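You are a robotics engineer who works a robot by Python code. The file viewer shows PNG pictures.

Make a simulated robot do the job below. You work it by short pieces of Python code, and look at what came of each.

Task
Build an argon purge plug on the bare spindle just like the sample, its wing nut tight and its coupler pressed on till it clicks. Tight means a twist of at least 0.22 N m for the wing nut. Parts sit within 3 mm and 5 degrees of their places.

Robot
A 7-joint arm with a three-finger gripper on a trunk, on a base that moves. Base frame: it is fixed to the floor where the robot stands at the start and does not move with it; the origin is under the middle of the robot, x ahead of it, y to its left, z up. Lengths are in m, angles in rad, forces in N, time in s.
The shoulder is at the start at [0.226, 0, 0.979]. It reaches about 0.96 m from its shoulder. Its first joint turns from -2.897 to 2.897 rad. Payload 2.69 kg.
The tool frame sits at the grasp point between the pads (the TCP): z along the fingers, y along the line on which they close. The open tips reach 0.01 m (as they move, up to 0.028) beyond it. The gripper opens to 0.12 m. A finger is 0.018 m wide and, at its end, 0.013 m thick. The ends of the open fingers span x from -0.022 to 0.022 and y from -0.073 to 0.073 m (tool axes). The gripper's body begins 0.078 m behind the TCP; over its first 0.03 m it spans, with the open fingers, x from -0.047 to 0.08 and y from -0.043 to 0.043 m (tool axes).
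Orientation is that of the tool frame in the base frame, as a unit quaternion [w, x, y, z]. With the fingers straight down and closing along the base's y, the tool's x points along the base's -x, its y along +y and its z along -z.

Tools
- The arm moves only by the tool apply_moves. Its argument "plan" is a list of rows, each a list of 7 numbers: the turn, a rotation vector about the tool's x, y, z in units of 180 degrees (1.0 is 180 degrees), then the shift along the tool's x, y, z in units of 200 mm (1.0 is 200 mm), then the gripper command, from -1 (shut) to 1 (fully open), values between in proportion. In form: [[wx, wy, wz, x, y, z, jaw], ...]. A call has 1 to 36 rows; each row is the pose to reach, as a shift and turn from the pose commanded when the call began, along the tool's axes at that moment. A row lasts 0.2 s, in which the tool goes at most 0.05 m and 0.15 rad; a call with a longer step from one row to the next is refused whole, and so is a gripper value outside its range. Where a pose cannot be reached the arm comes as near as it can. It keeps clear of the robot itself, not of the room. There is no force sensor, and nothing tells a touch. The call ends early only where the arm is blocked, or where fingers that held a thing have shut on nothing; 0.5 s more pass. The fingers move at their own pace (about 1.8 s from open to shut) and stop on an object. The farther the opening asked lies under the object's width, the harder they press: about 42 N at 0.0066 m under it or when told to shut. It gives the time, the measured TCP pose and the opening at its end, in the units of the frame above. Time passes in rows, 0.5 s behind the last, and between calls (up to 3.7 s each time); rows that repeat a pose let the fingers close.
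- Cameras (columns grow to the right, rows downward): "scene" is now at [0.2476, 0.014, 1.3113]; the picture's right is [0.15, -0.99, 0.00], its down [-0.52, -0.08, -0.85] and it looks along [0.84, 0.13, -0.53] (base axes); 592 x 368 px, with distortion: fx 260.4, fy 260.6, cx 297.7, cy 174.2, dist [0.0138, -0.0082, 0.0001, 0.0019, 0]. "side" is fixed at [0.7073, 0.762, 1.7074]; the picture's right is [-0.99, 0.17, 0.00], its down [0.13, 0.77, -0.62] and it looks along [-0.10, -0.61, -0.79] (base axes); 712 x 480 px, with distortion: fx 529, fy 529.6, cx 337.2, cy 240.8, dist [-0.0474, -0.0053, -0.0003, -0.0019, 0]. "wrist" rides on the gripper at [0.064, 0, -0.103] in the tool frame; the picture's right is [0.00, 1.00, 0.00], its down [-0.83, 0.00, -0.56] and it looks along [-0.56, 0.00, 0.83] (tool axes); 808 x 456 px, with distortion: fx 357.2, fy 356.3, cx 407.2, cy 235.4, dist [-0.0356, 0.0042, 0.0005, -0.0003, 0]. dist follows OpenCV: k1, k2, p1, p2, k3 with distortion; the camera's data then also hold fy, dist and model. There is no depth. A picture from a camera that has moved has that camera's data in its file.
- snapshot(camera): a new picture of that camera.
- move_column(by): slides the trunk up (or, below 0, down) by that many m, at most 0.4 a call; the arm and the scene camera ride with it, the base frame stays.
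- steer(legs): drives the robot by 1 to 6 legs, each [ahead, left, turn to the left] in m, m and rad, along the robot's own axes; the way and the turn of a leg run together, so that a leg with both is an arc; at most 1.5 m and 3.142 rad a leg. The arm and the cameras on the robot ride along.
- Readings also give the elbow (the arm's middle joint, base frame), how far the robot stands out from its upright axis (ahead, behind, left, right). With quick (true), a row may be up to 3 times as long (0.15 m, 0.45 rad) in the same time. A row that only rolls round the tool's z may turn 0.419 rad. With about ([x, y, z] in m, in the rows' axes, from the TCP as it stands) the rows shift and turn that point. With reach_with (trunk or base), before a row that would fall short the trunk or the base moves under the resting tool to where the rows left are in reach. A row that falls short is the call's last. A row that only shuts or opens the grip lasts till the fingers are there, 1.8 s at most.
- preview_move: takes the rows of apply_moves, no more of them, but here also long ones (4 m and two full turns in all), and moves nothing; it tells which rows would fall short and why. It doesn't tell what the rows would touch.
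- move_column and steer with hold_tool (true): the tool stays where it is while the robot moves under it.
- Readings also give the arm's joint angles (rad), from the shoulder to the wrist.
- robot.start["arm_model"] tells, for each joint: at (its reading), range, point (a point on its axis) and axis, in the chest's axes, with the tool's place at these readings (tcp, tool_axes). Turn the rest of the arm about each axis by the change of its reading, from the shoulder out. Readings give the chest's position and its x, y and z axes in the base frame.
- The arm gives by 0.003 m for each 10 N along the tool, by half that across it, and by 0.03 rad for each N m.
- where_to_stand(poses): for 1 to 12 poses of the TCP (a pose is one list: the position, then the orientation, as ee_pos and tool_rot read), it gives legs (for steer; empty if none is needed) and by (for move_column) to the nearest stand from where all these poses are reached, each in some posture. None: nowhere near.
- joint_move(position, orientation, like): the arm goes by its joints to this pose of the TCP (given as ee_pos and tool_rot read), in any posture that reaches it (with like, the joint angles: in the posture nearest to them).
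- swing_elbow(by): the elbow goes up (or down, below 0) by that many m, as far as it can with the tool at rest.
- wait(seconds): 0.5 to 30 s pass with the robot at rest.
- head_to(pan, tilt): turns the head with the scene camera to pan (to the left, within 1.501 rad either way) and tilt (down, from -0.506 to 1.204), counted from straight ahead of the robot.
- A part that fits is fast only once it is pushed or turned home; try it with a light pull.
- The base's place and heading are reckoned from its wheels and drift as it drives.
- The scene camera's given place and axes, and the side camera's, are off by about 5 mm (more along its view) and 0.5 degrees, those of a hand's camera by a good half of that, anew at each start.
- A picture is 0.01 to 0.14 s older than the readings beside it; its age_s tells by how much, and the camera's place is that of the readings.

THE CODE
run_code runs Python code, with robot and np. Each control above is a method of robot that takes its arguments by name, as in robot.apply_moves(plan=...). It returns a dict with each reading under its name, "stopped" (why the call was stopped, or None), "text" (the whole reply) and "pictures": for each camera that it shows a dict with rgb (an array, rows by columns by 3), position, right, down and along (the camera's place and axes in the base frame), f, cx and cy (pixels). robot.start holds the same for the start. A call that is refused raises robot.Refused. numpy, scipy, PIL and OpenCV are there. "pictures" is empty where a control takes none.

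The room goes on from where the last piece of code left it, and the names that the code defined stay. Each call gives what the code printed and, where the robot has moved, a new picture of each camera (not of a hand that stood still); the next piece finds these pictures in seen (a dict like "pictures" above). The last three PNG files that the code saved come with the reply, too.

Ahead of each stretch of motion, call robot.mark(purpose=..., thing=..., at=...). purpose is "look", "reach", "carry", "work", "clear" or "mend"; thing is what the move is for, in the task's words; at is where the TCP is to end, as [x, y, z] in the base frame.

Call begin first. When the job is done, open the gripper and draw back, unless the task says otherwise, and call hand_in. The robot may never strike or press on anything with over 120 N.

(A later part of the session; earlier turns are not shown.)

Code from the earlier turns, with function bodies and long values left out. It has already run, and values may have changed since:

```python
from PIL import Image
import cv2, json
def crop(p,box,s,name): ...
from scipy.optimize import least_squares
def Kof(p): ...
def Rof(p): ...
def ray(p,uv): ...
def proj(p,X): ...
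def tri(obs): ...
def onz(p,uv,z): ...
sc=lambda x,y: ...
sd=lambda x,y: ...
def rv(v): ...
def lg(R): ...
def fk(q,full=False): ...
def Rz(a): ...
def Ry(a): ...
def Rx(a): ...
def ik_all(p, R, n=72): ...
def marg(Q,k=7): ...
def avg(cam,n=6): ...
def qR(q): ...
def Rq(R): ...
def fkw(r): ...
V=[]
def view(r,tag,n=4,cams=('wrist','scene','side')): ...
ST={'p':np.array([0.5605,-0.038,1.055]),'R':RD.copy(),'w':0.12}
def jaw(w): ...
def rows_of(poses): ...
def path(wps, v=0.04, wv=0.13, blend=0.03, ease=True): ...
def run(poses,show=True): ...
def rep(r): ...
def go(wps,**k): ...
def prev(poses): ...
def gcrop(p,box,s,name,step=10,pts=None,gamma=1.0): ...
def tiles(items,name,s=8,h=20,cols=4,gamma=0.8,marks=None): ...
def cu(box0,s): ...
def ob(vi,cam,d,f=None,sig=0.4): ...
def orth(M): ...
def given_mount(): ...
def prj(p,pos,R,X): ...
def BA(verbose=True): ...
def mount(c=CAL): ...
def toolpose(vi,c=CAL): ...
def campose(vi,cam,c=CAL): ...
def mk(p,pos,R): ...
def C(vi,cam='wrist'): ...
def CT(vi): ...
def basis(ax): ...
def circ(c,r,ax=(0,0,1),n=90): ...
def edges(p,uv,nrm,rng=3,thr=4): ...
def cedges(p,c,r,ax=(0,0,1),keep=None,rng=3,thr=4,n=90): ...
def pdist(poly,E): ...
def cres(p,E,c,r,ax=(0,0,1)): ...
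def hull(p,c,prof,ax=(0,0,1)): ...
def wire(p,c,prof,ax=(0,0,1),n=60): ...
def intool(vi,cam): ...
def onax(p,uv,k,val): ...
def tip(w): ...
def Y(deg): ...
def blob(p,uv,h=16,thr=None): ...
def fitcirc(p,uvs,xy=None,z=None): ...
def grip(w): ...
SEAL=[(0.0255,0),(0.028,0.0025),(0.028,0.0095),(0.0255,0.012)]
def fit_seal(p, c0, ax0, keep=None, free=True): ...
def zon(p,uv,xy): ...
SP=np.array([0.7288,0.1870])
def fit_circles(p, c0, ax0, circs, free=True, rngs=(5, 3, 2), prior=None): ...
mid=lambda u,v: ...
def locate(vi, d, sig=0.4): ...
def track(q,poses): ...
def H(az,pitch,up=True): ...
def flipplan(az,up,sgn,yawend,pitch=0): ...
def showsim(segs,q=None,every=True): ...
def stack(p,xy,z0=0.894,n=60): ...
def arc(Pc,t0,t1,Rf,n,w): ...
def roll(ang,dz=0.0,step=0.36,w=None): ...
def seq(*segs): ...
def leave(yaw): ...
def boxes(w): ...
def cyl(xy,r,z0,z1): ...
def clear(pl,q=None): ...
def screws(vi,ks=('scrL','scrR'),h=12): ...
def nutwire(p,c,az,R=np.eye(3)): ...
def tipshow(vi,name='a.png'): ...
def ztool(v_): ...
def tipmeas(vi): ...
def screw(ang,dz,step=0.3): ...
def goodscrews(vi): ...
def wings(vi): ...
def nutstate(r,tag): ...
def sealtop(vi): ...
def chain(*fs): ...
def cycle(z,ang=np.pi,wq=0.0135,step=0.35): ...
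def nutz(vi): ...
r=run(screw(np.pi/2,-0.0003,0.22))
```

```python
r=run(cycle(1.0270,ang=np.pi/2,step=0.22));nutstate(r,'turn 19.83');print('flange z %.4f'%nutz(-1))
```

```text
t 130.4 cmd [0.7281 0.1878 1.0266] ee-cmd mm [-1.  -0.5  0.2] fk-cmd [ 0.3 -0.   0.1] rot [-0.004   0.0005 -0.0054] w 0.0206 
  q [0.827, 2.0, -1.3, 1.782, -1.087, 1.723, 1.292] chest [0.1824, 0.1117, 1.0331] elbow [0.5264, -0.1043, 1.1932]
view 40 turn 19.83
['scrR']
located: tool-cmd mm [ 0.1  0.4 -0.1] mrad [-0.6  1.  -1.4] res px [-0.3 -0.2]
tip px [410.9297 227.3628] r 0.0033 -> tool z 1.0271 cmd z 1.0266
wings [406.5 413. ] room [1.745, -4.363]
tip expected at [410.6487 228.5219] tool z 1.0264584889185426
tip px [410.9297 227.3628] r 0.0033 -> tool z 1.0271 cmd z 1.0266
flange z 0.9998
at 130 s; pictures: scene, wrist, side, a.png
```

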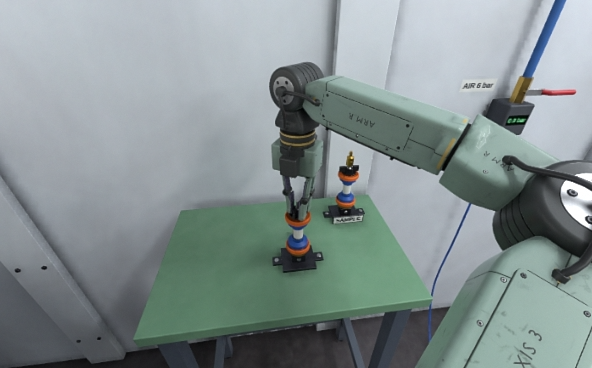

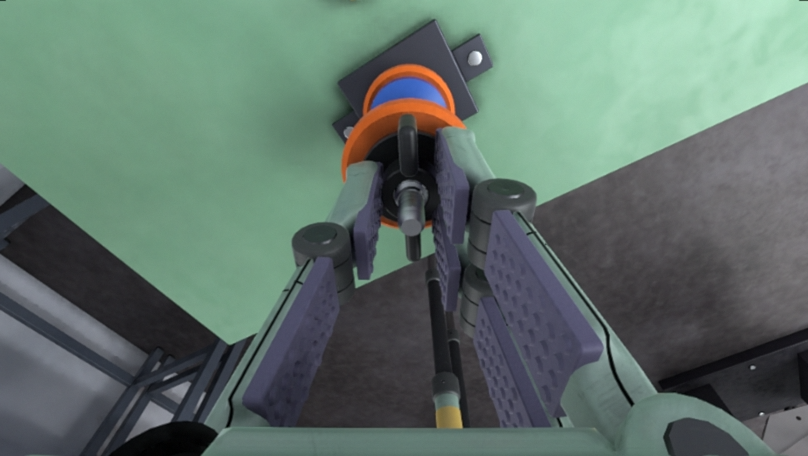

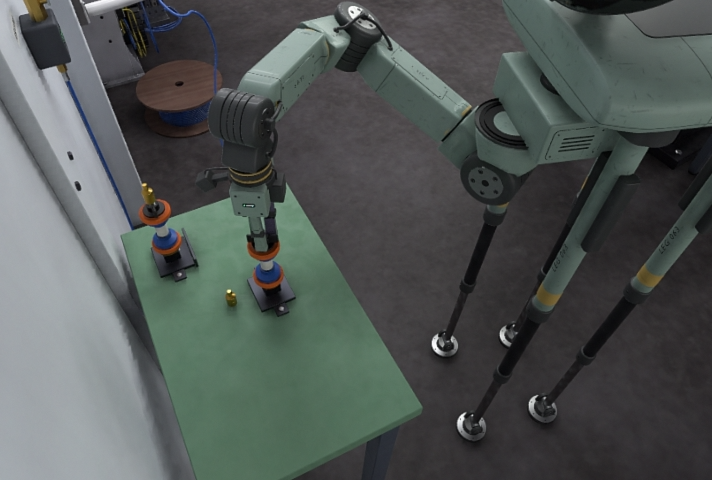

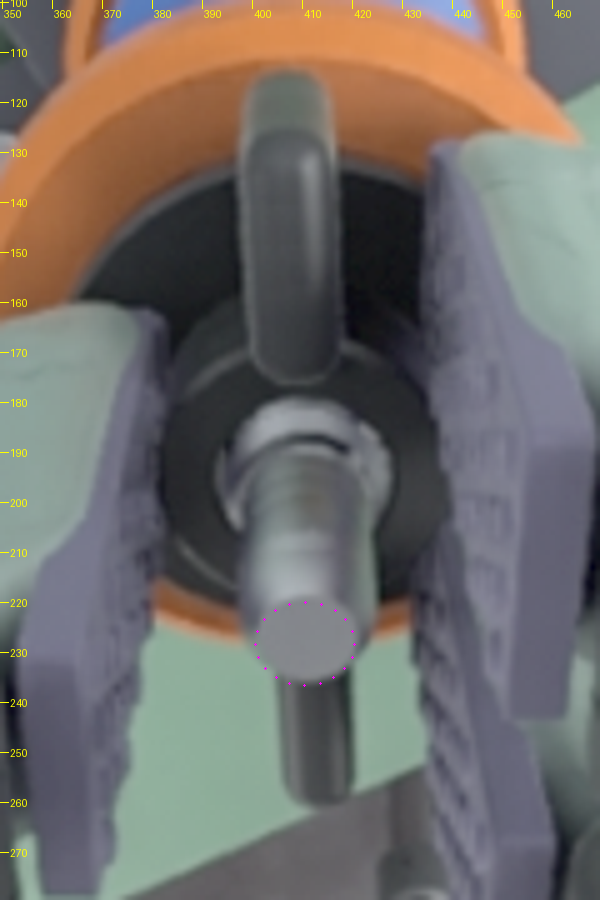

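```python
r=run(screw(np.pi/4,-0.0002,0.16));nutstate(r,'turn 20.62');print('flange z %.4f'%nutz(-1))
```

```text
t 132.0 cmd [0.7287 0.1876 1.0264] ee-cmd mm [0.3 0.  1. ] fk-cmd [-0.1 -0.1  1.3] rot [ 0.0045 -0.0002 -0.0014] w 0.0206 
  q [0.829, 2.0, -1.3, 1.782, -1.087, 1.721, 2.073] chest [0.1822, 0.1119, 1.0342] elbow [0.5277, -0.1021, 1.1903]
view 41 turn 20.62
[]
located: tool-cmd mm [-0.4  0.2  1.2] mrad [3.1 1.4 0.7] res px []
tip px [411.06   227.7219] r 0.0033 -> tool z 1.0269 cmd z 1.0264
wings [406.8 413. ] room [0.873, -5.061]
tip expected at [410.6247 226.5533] tool z 1.0276028041179819
tip px [411.06   227.7219] r 0.0033 -> tool z 1.0269 cmd z 1.0264
flange z 0.9981
at 132 s; pictures: scene, wrist, side, a.png
```

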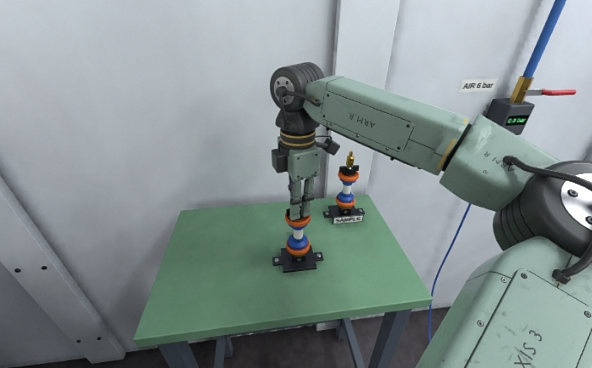

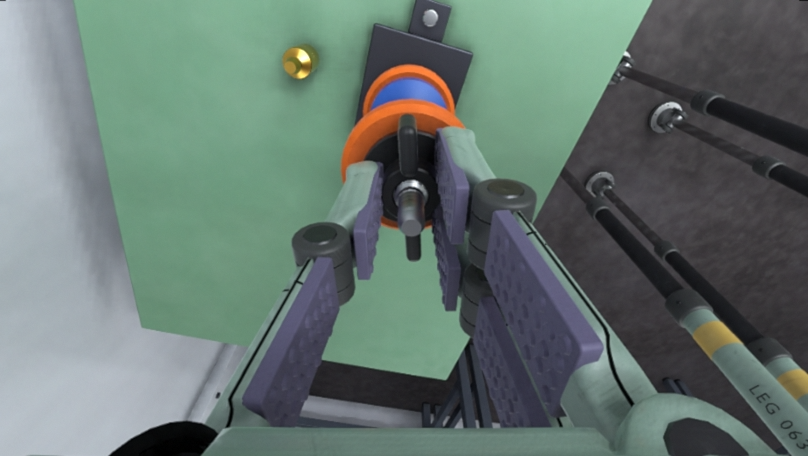

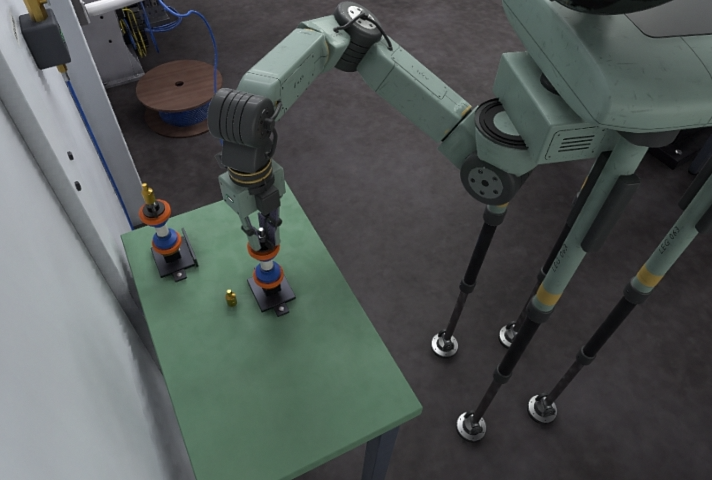

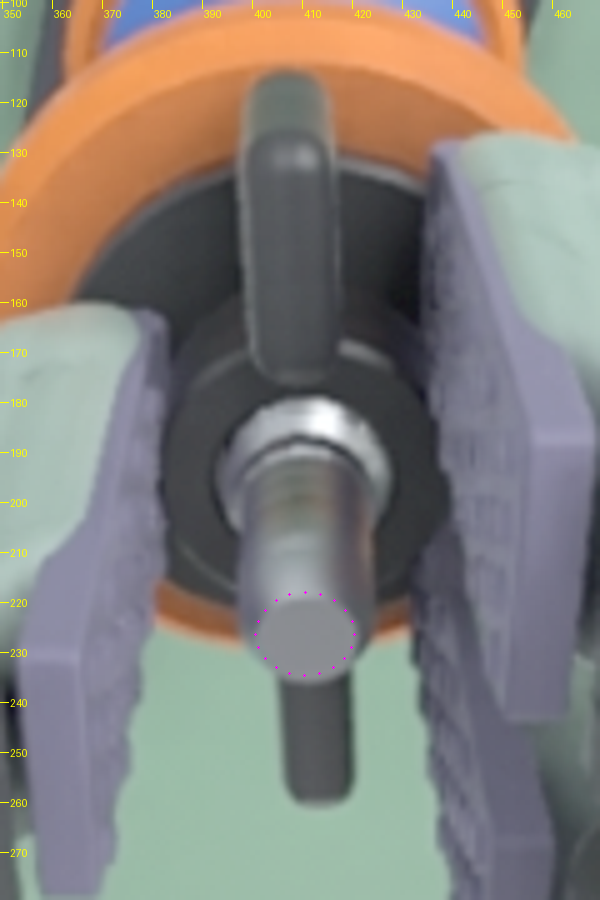

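```python
r=run(screw(np.pi/4,-0.0002,0.16));nutstate(r,'turn 21.40');print('flange z %.4f'%nutz(-1))
```

```text
t 133.5 cmd [0.7289 0.187  1.0262] ee-cmd mm [0.9 0.2 0.3] fk-cmd [ 0.3 -0.2  0.9] rot [0.006  0.0021 0.0017] w 0.0206 
  q [0.848, 2.058, -1.344, 1.784, -1.042, 1.663, 2.824] chest [0.1825, 0.1115, 1.0349] elbow [0.5154, -0.102, 1.211]
view 42 turn 21.40
[]
located: tool-cmd mm [-0.5  0.   0.4] mrad [4.4 1.3 0. ] res px []
tip px [411.0889 227.8673] r 0.0032 -> tool z 1.0268 cmd z 1.0262
wings [407.4 413.1] room [0.175, -5.934]
tip expected at [410.6457 228.2758] tool z 1.0266004524443169
tip px [411.0889 227.8673] r 0.0032 -> tool z 1.0268 cmd z 1.0262
flange z 0.9995
at 133 s; pictures: scene, wrist, side, a.png
```

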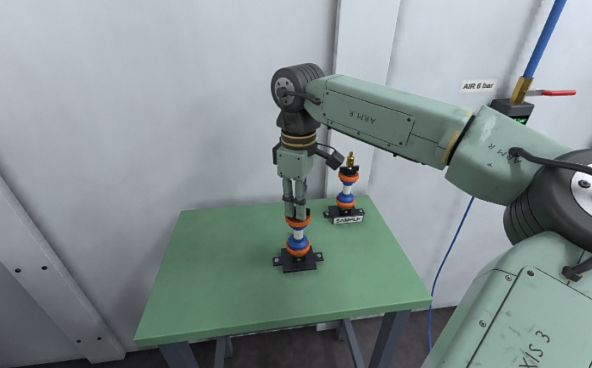

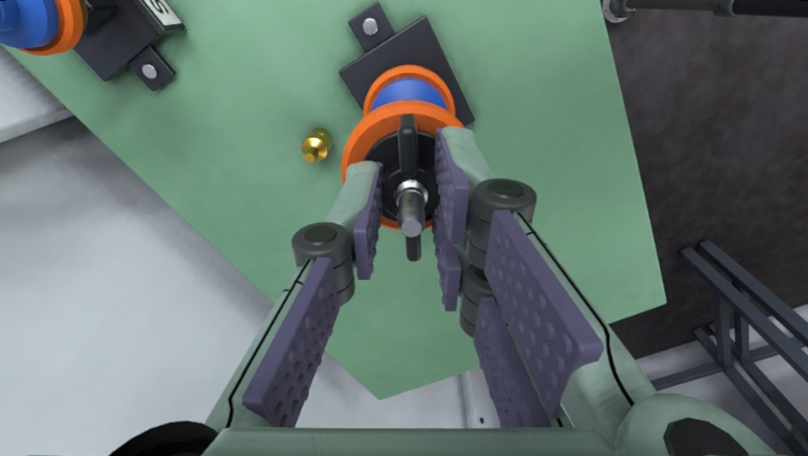

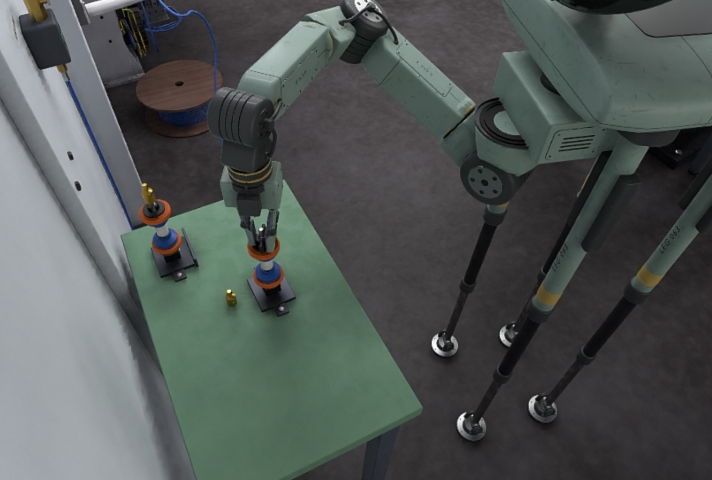

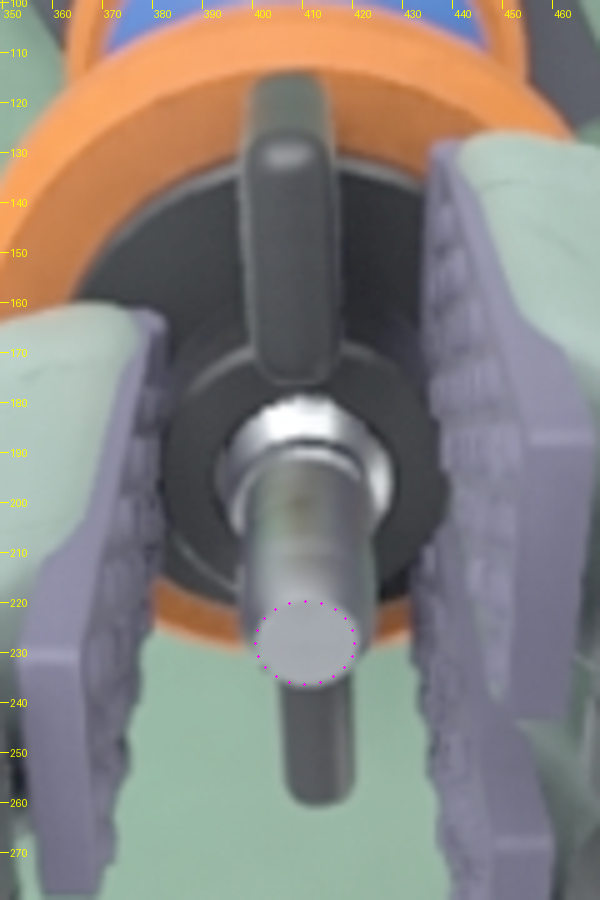

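```python
def match(a,b,uv,h=12):
    A=cv2.cvtColor(a['rgb'],cv2.COLOR_RGB2GRAY).astype(np.float32);B=cv2.cvtColor(b['rgb'],cv2.COLOR_RGB2GRAY).astype(np.float32);u,v=int(uv[0]),int(uv[1])
    M=np.array([[1,0,u-h],[0,1,v-h]],np.float32);_,M=cv2.findTransformECC(A[v-h:v+h+1,u-h:u+h+1],B,M,cv2.MOTION_TRANSLATION,(3,100,1e-5),None,3)
    return np.array(uv)+M[:,2]-[u-h,v-h]
def relpose(i0,i1,feats):
    p0=C(i0);X=np.array([onz(p0,uv,z) for uv,z in feats]);U=np.array([match(V[i0]['wrist'],V[i1]['wrist'],uv) for uv,z in feats]);tp,tR=toolpose(i0);mp,mR=mount()
    def res(x):
        R=rv(x[3:])@tR;return np.r_[(prj(p0,tp+x[:3]+R@mp,R@mR,X)-U).ravel()/0.15,x[:3]/[.0005,.0005,.005]]
    s=least_squares(res,np.zeros(6),x_scale=1e-3,loss='soft_l1');return np.round(s.x[:3]*1e3,1),np.round(lg(rv(s.x[3:])@tR@V[i1]['cR'].T)*1e3,1),round(np.abs(s.fun).mean(),2)
FE=[((370,28),0.856),((152,74),0.856),((315,150),0.88),((383,399),0.848),((668,302),0.848),((341,74),0.856),((425,17),0.856)]
for i in (34,35,36,37,39,42): print(i,V[i]['tag'],relpose(39,i,FE),'fk yaw',round(lg(fkw(V[i]['r'])[1]@V[i]['cR'].T)[2]*1e3,1))
FE2=[((475,59),0.856),((435,20),0.856),((339,83),0.856),((492,66),0.852),((231,343),0.848)]
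for i in (38,40): print(i,V[i]['tag'],relpose(38,i,FE2),'fk yaw',round(lg(fkw(V[i]['r'])[1]@V[i]['cR'].T)[2]*1e3,1))
```

```text
34 turn 5.7 (array([-0.2, -0.4,  3.8]), array([-0.4, -4.9, -3.4]), np.float64(0.34)) fk yaw -2.0
35 turn 8.84 (array([-0. ,  0. ,  2.7]), array([ 3.8, -1.6, -1.1]), np.float64(0.25)) fk yaw -1.5
36 turn 11.98 (array([-0. , -0. ,  1.7]), array([ 2. , -1.2, -6.5]), np.float64(0.29)) fk yaw -6.3
37 turn 15.12 (array([-0. ,  0.3,  0.8]), array([ 1. , -3.3, -7.8]), np.float64(0.32)) fk yaw -8.0
39 turn 18.26 (array([-0. , -0. , -0.1]), array([-0.4, -1.9, -4.4]), np.float64(0.12)) fk yaw -3.3
42 turn 21.40 (array([ 0. , -0.1, -0.8]), array([ 3.6, -1.1,  2.3]), np.float64(0.3)) fk yaw 2.2
38 turn 16.69 (array([-0. , -0.1, -0. ]), array([ 0.4, -0.6, -3.2]), np.float64(0.17)) fk yaw -3.1
40 turn 19.83 (array([-0.1,  0. , -0.6]), array([-0.7,  0.7, -4.7]), np.float64(0.32)) fk yaw -3.4
at 133 s; pictures: none, as the robot has not moved
```

```python
robot.mark(purpose='work',thing='wing nut, tightened',at=[*SP,1.026])
r=run(cycle(1.0263,ang=np.pi/4,step=0.13));nutstate(r,'turn 22.19');print('flange z %.4f'%nutz(-1),'fk yaw',lg(fkw(r)[1]@ST['R'].T)[2]*1e3)
```

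```text
t 139.9 cmd [0.7275 0.1876 1.0261] ee-cmd mm [-0.5 -0.6  1. ] fk-cmd [-0.  -0.7  1. ] rot [-0.003   0.0033  0.0028] w 0.0206 
  q [0.824, 1.983, -1.29, 1.789, -1.103, 1.737, 0.511] chest [0.1824, 0.1113, 1.0353] elbow [0.5298, -0.1074, 1.1878]
view 43 turn 22.19
['scrR']
located: tool-cmd mm [ 0.1 -0.   0.3] mrad [-3.3  2.   2.4] res px [-0.1 -0.6]
tip px [410.6693 227.3493] r 0.0033 -> tool z 1.0271 cmd z 1.0261
wings [410.7 413. ] room [2.443, -3.491]
tip expected at [410.6497 228.6024] tool z 1.026412116168298
tip px [410.6693 227.3493] r 0.0033 -> tool z 1.0271 cmd z 1.0261
flange z 0.9985 fk yaw 3.1327064660600477
at 140 s; pictures: scene, wrist, side, a.png
```

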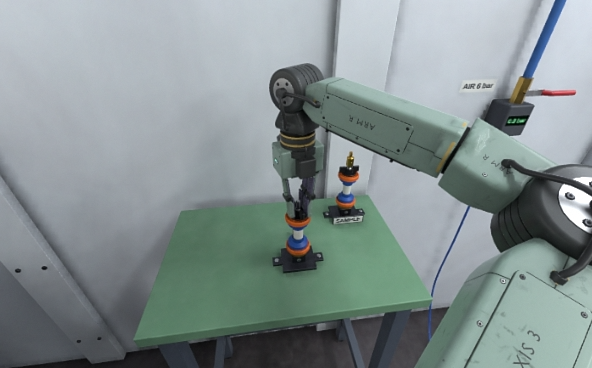

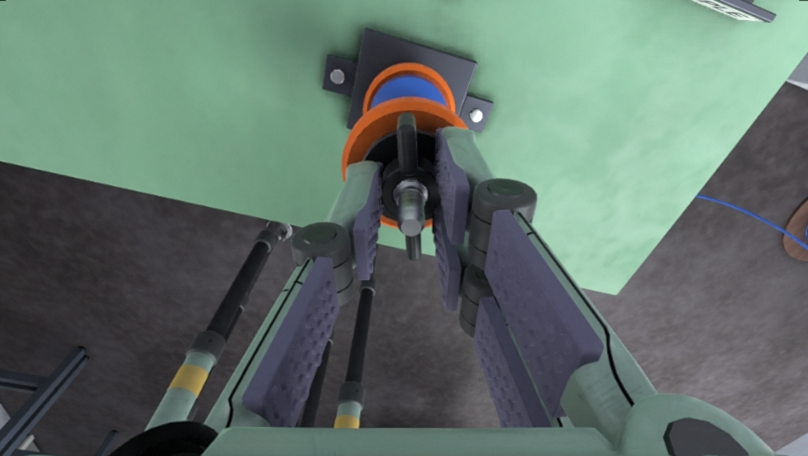

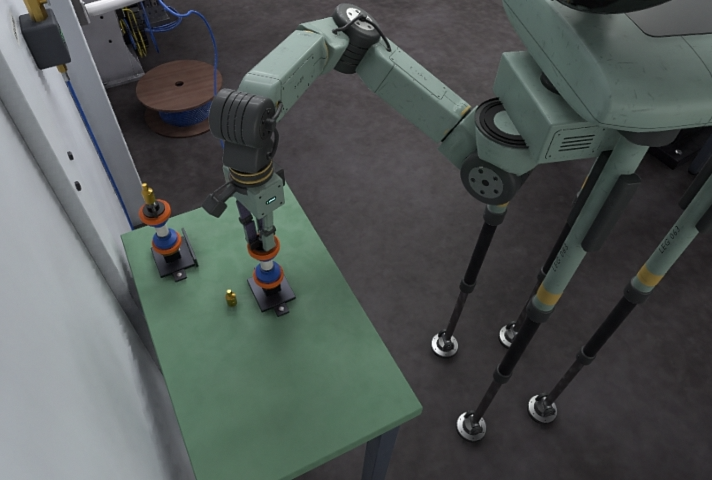

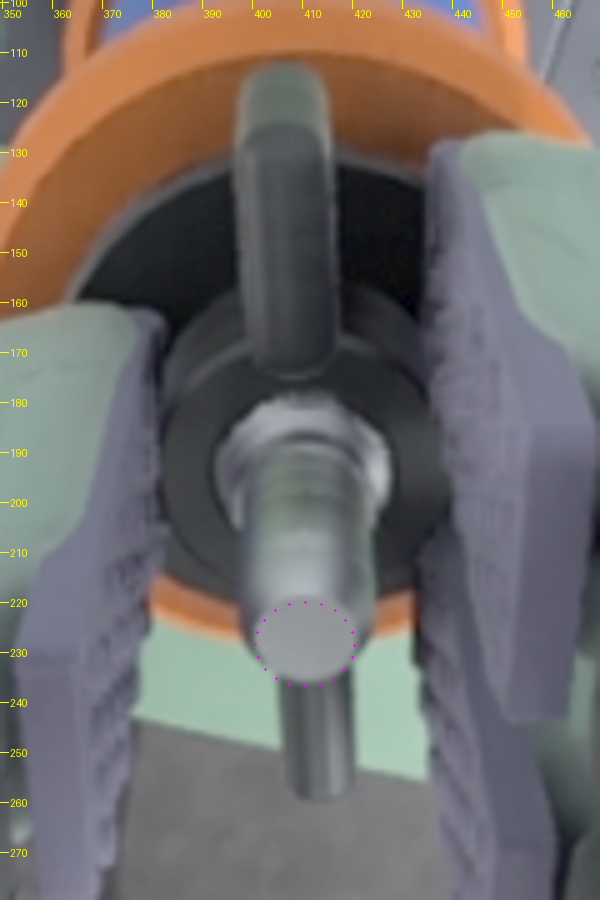

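```python
r=run(screw(np.pi/4,-0.0002,0.13));nutstate(r,'turn 22.97');print('flange z %.4f'%nutz(-1),'fk yaw',lg(fkw(r)[1]@ST['R'].T)[2]*1e3)
```

```text
t 141.7 cmd [0.7281 0.1878 1.0259] ee-cmd mm [0.9 0.5 0.8] fk-cmd [0.1 0.3 1.1] rot [0.0002 0.002  0.0006] w 0.0206 
  q [0.831, 2.002, -1.302, 1.787, -1.086, 1.719, 1.288] chest [0.1829, 0.1126, 1.0345] elbow [0.5254, -0.1049, 1.1923]
view 44 turn 22.97
[]
located: tool-cmd mm [-0.3  0.2  1. ] mrad [-1.6  2.1  0.1] res px []
tip px [410.8007 227.6058] r 0.0033 -> tool z 1.0270 cmd z 1.0259
wings [405.4 413.3] room [1.745, -4.363]
tip expected at [410.6404 227.8429] tool z 1.0268509709047728
tip px [410.8007 227.6058] r 0.0033 -> tool z 1.0270 cmd z 1.0259
flange z 0.9984 fk yaw 0.4804071485306903
at 142 s; pictures: scene, wrist, side, a.png
```

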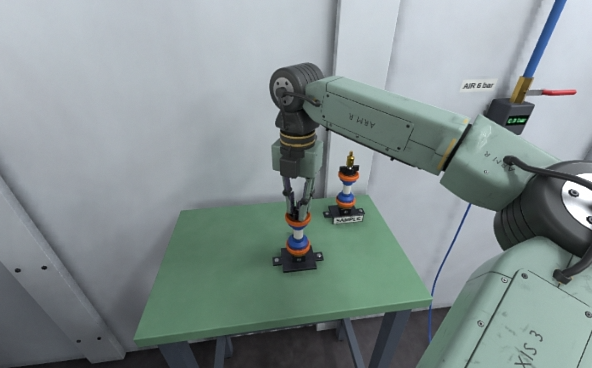

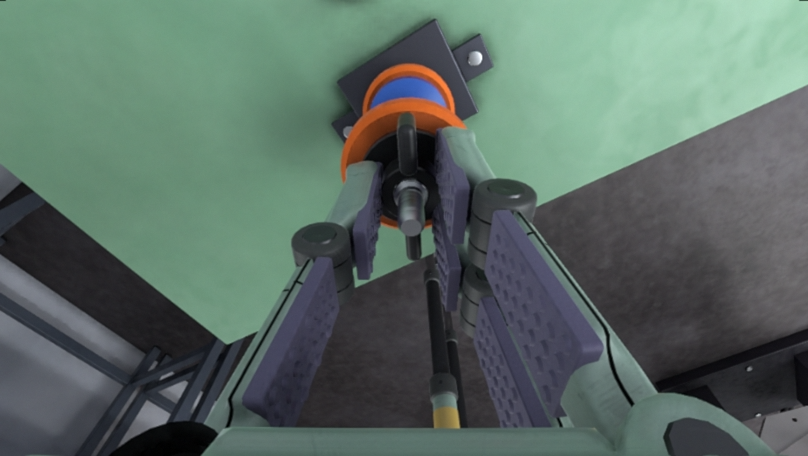

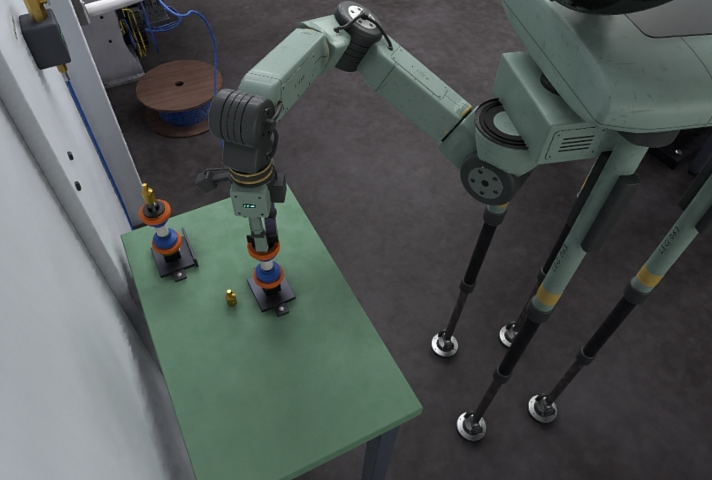

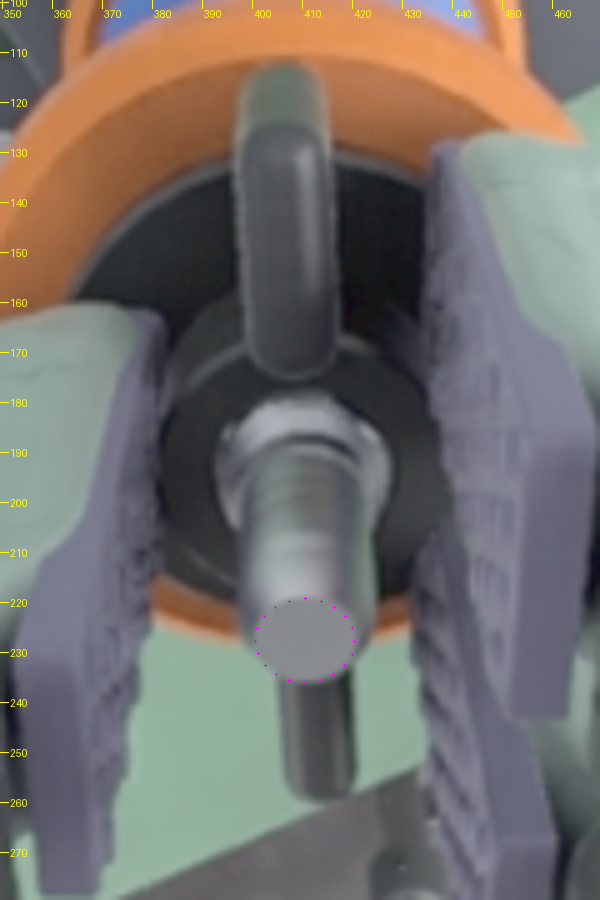

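```python
tp,tR=locate(44,screws(44,('scrR',)));p=C(44);pt=CT(44)
gcrop(V[44]['wrist'],(335,90,475,270),7,'a.png',gamma=0.6)
sd_a=avg('side',8);sc_a=avg('scene',8)
im=Image.new('RGB',(1440,1200))
for i,(pp,box) in enumerate([(sd_a,(235,220,295,280)),(sd_a,(125,180,185,240)),(sc_a,(268,195,328,235)),(sc_a,(318,148,378,188))]):
    im.paste(Image.fromarray((255*(pp['rgb']/255.)**.7).astype(np.uint8)).crop(box).resize(((box[2]-box[0])*12,(box[3]-box[1])*12),Image.BICUBIC),((i%2)*720,(i//2)*720))
im.save('b.png')
gcrop(V[30]['wrist'],(0,180,140,315),8,'c.png',gamma=0.6)
```

```text
located: tool-cmd mm [0.2 0.6 0.8] mrad [-1.1  1.6  0.3] res px [-0.3 -0.3]
at 142 s; pictures: a.png, b.png, c.png
```

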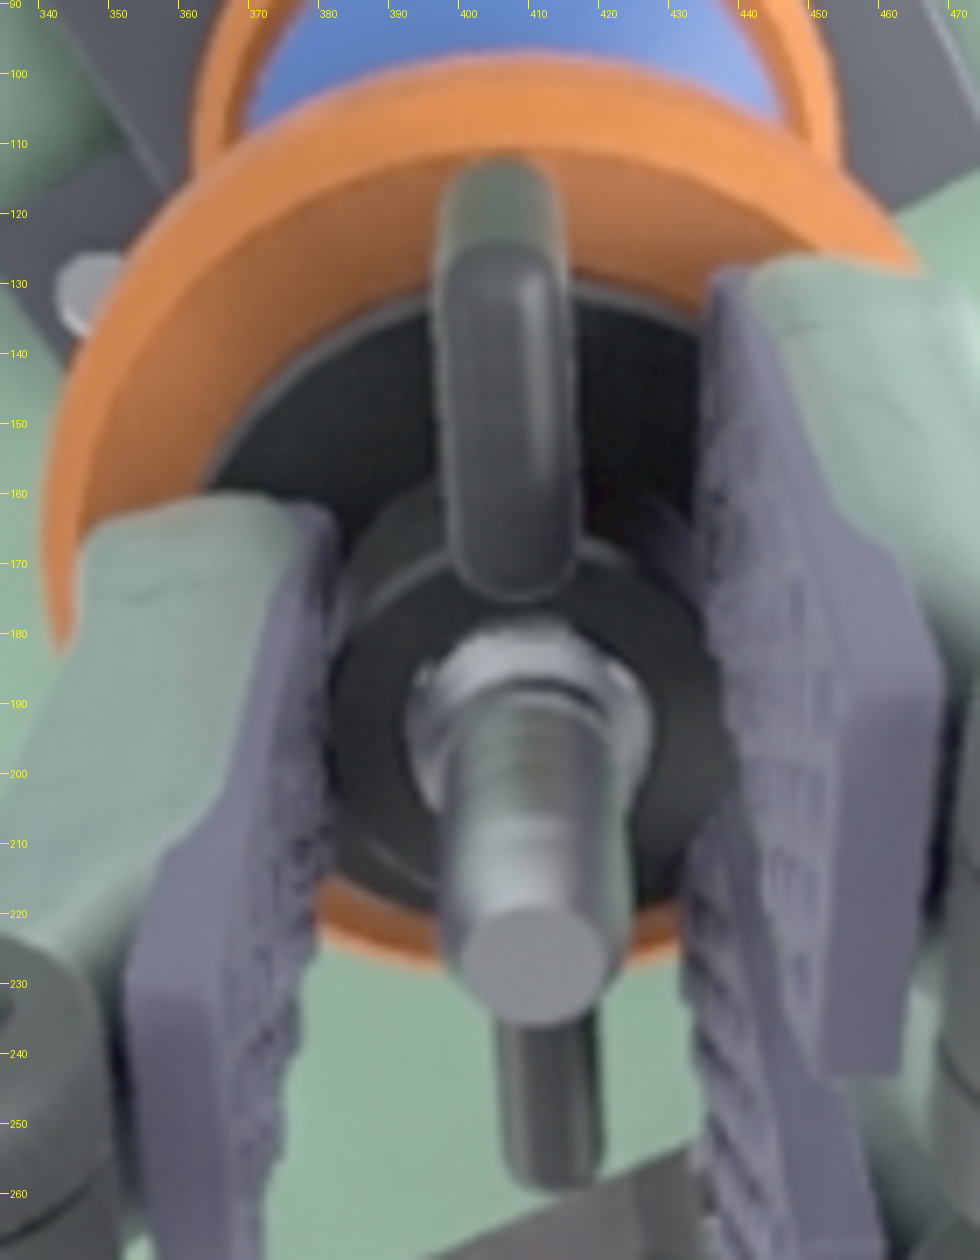

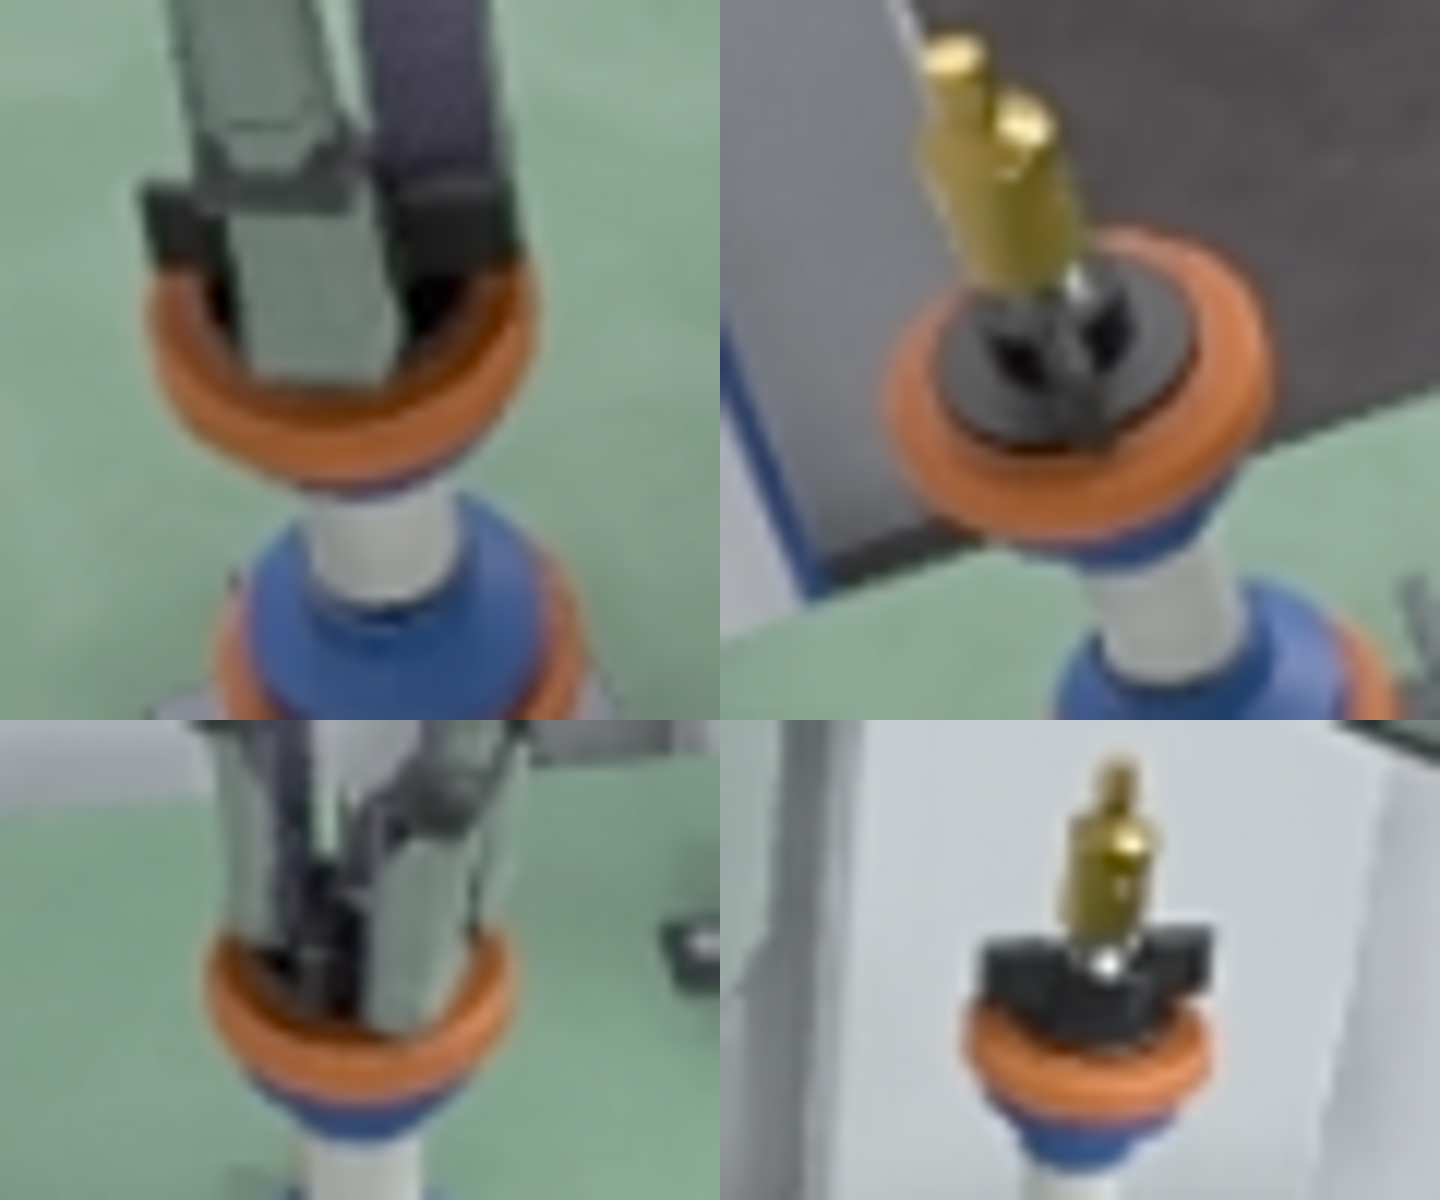

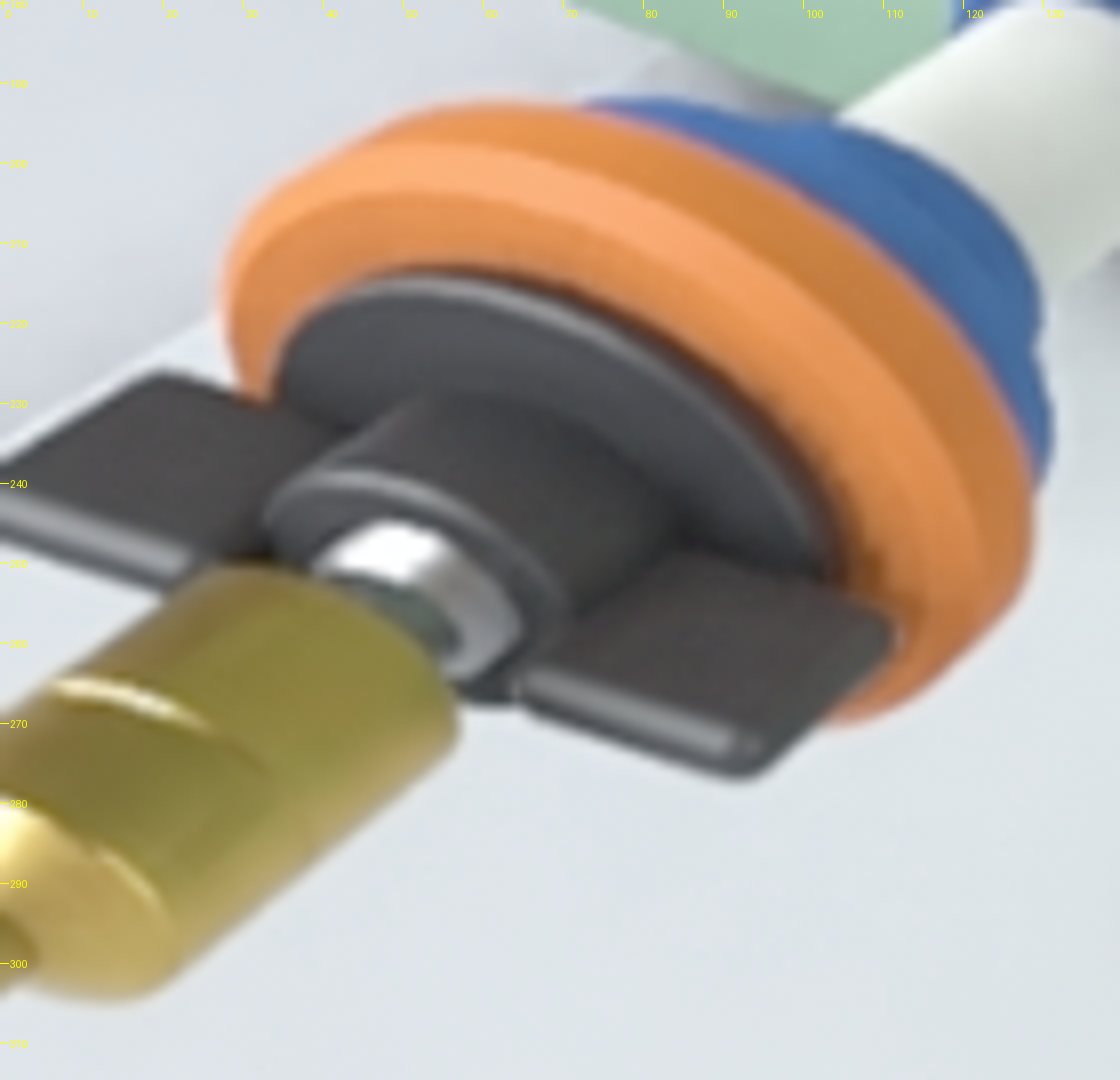

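```python
r=run(screw(np.pi/4,-0.0002,0.13));nutstate(r,'turn 23.76');print('flange z %.4f'%nutz(-1),'fk yaw',lg(fkw(r)[1]@ST['R'].T)[2]*1e3)
```

```text
t 143.7 cmd [0.7287 0.1876 1.0257] ee-cmd mm [-0.2 -0.9 -0.2] fk-cmd [0.7 1.4 1.9] rot [0.002  0.0035 0.0004] w 0.0206 
  q [0.831, 2.002, -1.307, 1.785, -1.084, 1.712, 2.07] chest [0.183, 0.1131, 1.0365] elbow [0.5231, -0.1033, 1.1941]
view 45 turn 23.76
[]
located: tool-cmd mm [-0.5  0.2  0.9] mrad [1.7 3.3 1.8] res px []
tip px [410.8121 228.1689] r 0.0034 -> tool z 1.0267 cmd z 1.0257
wings [406.  413.4] room [0.873, -5.061]
tip expected at [410.6456 228.2641] tool z 1.0266072528781294
tip px [410.8121 228.1689] r 0.0034 -> tool z 1.0267 cmd z 1.0257
flange z 0.9980 fk yaw 0.210125531773844
at 144 s; pictures: scene, wrist, side, a.png
```

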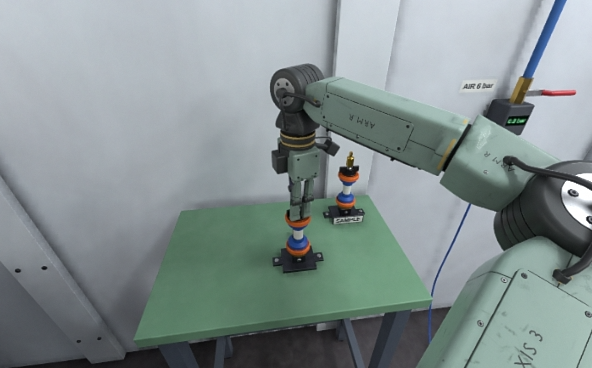

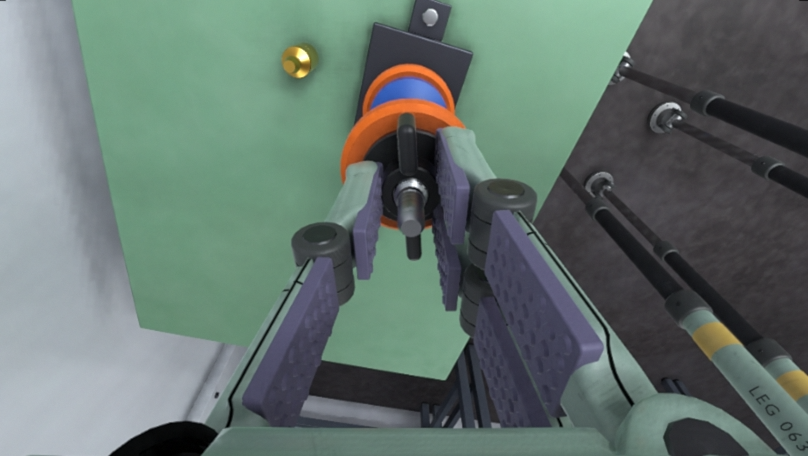

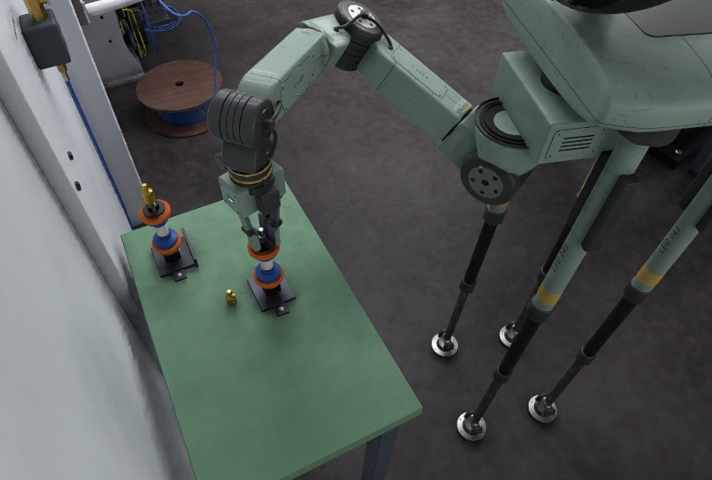

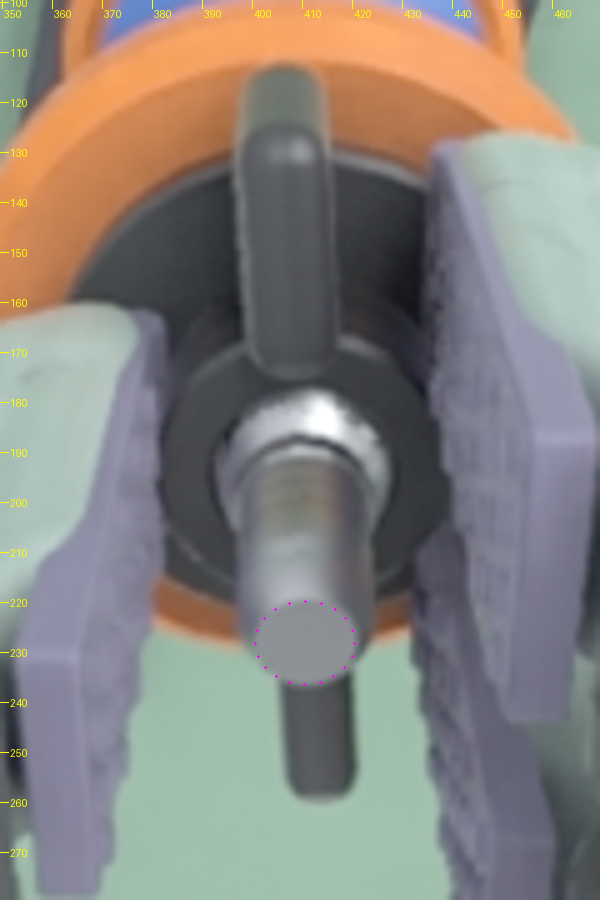

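```python
r=run(screw(np.pi/4,-0.0002,0.13));nutstate(r,'turn 24.54');print('flange z %.4f'%nutz(-1),'fk yaw',lg(fkw(r)[1]@ST['R'].T)[2]*1e3,relpose(39,len(V)-1,FE))
```

```text
t 145.5 cmd [0.7289 0.187  1.0255] ee-cmd mm [-0.9  0.8  0.8] fk-cmd [0.3 0.9 0.2] rot [ 0.0028 -0.0003  0.0033] w 0.0206 
  q [0.85, 2.066, -1.349, 1.784, -1.035, 1.656, 2.819] chest [0.1827, 0.1123, 1.0333] elbow [0.5138, -0.1021, 1.2099]
view 46 turn 24.54
[]
located: tool-cmd mm [-0.4  1.1  0.6] mrad [ 5.6 -0.2  3.6] res px []
tip px [410.8019 228.1954] r 0.0032 -> tool z 1.0266 cmd z 1.0255
wings [406.9 413.5] room [0.175, -5.934]
tip expected at [410.6578 229.2635] tool z 1.0260324187536212
tip px [410.8019 228.1954] r 0.0032 -> tool z 1.0266 cmd z 1.0255
flange z 0.9982 fk yaw 3.5102805063006093 (array([ 0. ,  0.3, -1.7]), array([ 4.4, -1.1,  2.9]), np.float64(0.3))
at 146 s; pictures: scene, wrist, side, a.png
```

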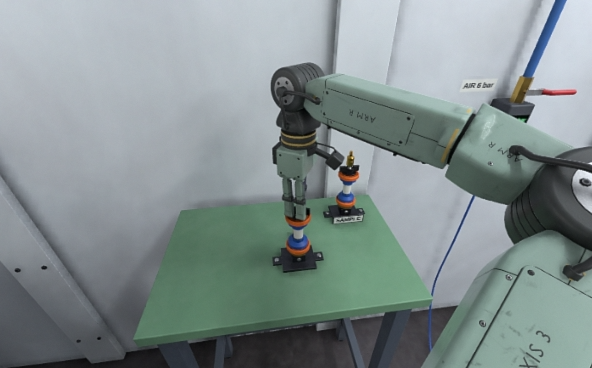

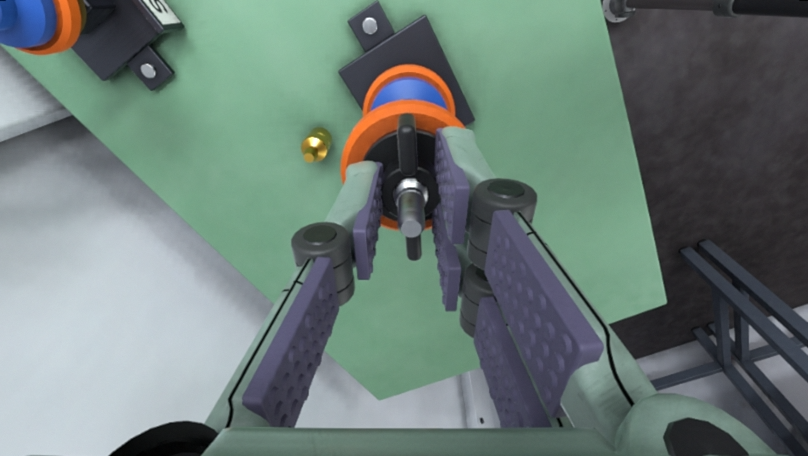

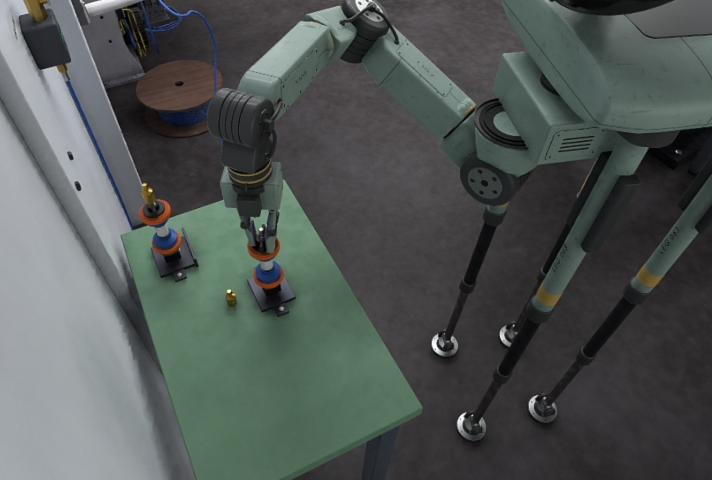

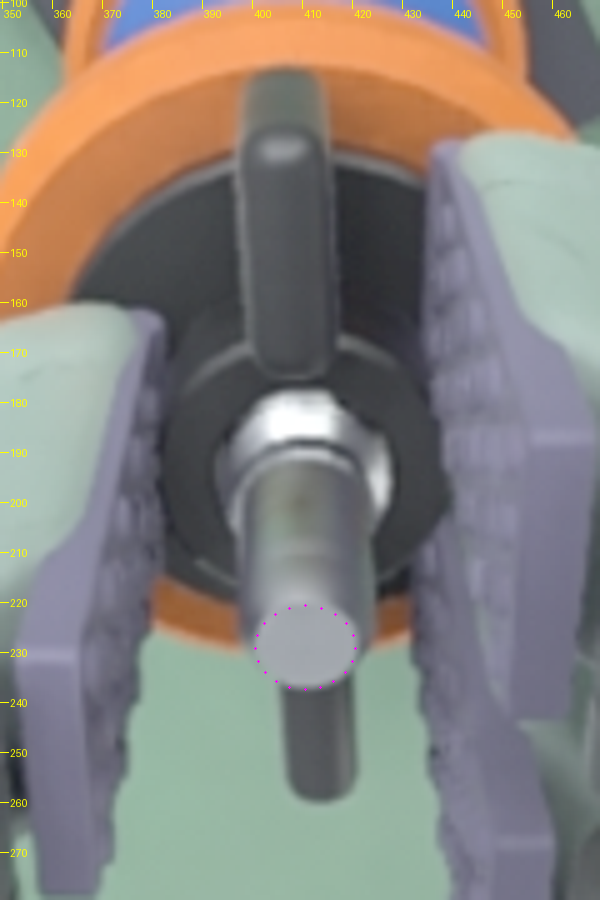

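```python
def vedge(vi,us,v0,rng=3):
    e=edges(V[vi]['wrist'],np.array([[u,v0] for u in us],float),np.array([[0,1.]]*len(us)),rng=rng,thr=1);return e
pt=CT(46)
for i,vs in ((29,None),(34,225),(35,225),(36,226),(37,226),(39,228),(42,229),(46,229)):
    wf=vedge(i,(410,411,412,413),260.5)[:,1].mean();wn=vedge(i,(406,407,408,409),113.5,2.5)[:,1].mean()
    zw=onax(pt,(411,wf),0,0.0002-0.026)[2]
    s=f'{i} far wing {wf:.2f} near wing {wn:.2f} zwing {zw*1e3:.2f}'
    if vs:
        tp,_=toolpose(i);z=tp[2]-0.9925
        E1=vedge(i,(388,391,394,426,429),vs-2,2.5);E2=cedges(pt,[0.0002,0.0008,z+0.0095],0.028,keep=lambda u,v:385<u<435 and v<120,rng=3);E3=cedges(pt,[0.0002,0.0008,z+0.0025],0.028,keep=lambda u,v:u<352 and 140<v<172,rng=3,n=200)
        f_=least_squares(lambda x:pdist(hull(pt,x+[0,0,0.012],SEAL,[0,0,-1]),np.vstack([E1,E2,E3])),np.array([0,0,z]),x_scale=1e-3,loss='soft_l1',f_scale=.3)
        s+=f' seal top in tool {np.round(f_.x*1e3,2)}'
    print(s)
print(toolpose(29)[0],V[29]['r']['ee_pos'])
```

```text
29 far wing 261.50 near wing 114.55 zwing 12.10
code69:6: RuntimeWarning: Mean of empty slice.
  wf=vedge(i,(410,411,412,413),260.5)[:,1].mean();wn=vedge(i,(406,407,408,409),113.5,2.5)[:,1].mean()
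numpy/_core/_methods.py:144: RuntimeWarning: invalid value encountered in scalar divide
  ret = ret.dtype.type(ret / rcount)
34 far wing 261.23 near wing nan zwing 12.28 seal top in tool [-1.68 -0.73 42.92]
35 far wing 260.30 near wing 113.05 zwing 12.86 seal top in tool [-1.58 -0.67 42.26]
36 far wing 260.80 near wing 112.63 zwing 12.55 seal top in tool [-1.15 -0.4  40.25]
37 far wing 260.27 near wing 111.93 zwing 12.88 seal top in tool [-1.05 -0.34 39.8 ]
39 far wing 261.12 near wing 113.07 zwing 12.34 seal top in tool [-0.54 -0.05 37.54]
42 far wing 260.80 near wing 113.27 zwing 12.55 seal top in tool [-0.34  0.09 36.58]
46 far wing 259.80 near wing 112.63 zwing 13.18 seal top in tool [-0.25  0.14 36.17]
[0.8948 0.1857 0.8829] [0.8953, 0.1861, 0.8825]
at 146 s; pictures: none, as the robot has not moved
```

```python
r=run(cycle(1.0253,ang=np.pi/3,step=0.15));nutstate(r,'turn 25.59');print('fk yaw',lg(fkw(r)[1]@ST['R'].T)[2]*1e3)
```

```text
t 152.1 cmd [0.7277 0.1877 1.025 ] ee-cmd mm [ 1.  -0.7  0.3] fk-cmd [0.9 0.2 0.8] rot [ 0.0006 -0.004   0.0086] w 0.0203 
  q [0.826, 1.981, -1.288, 1.791, -1.107, 1.733, 0.766] chest [0.1826, 0.1124, 1.0343] elbow [0.5271, -0.1046, 1.1875]
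view 47 turn 25.59
[]
located: tool-cmd mm [0.2 0.  0.5] mrad [-0.2 -3.3 10.4] res px []
tip px [410.2228 231.3802] r 0.0033 -> tool z 1.0248 cmd z 1.0250
wings [394.5 421.3] room [2.269, -3.84]
tip expected at [410.6692 230.1966] tool z 1.0255001821357175
fk yaw 9.74687709151243
at 152 s; pictures: scene, wrist, side, a.png
```

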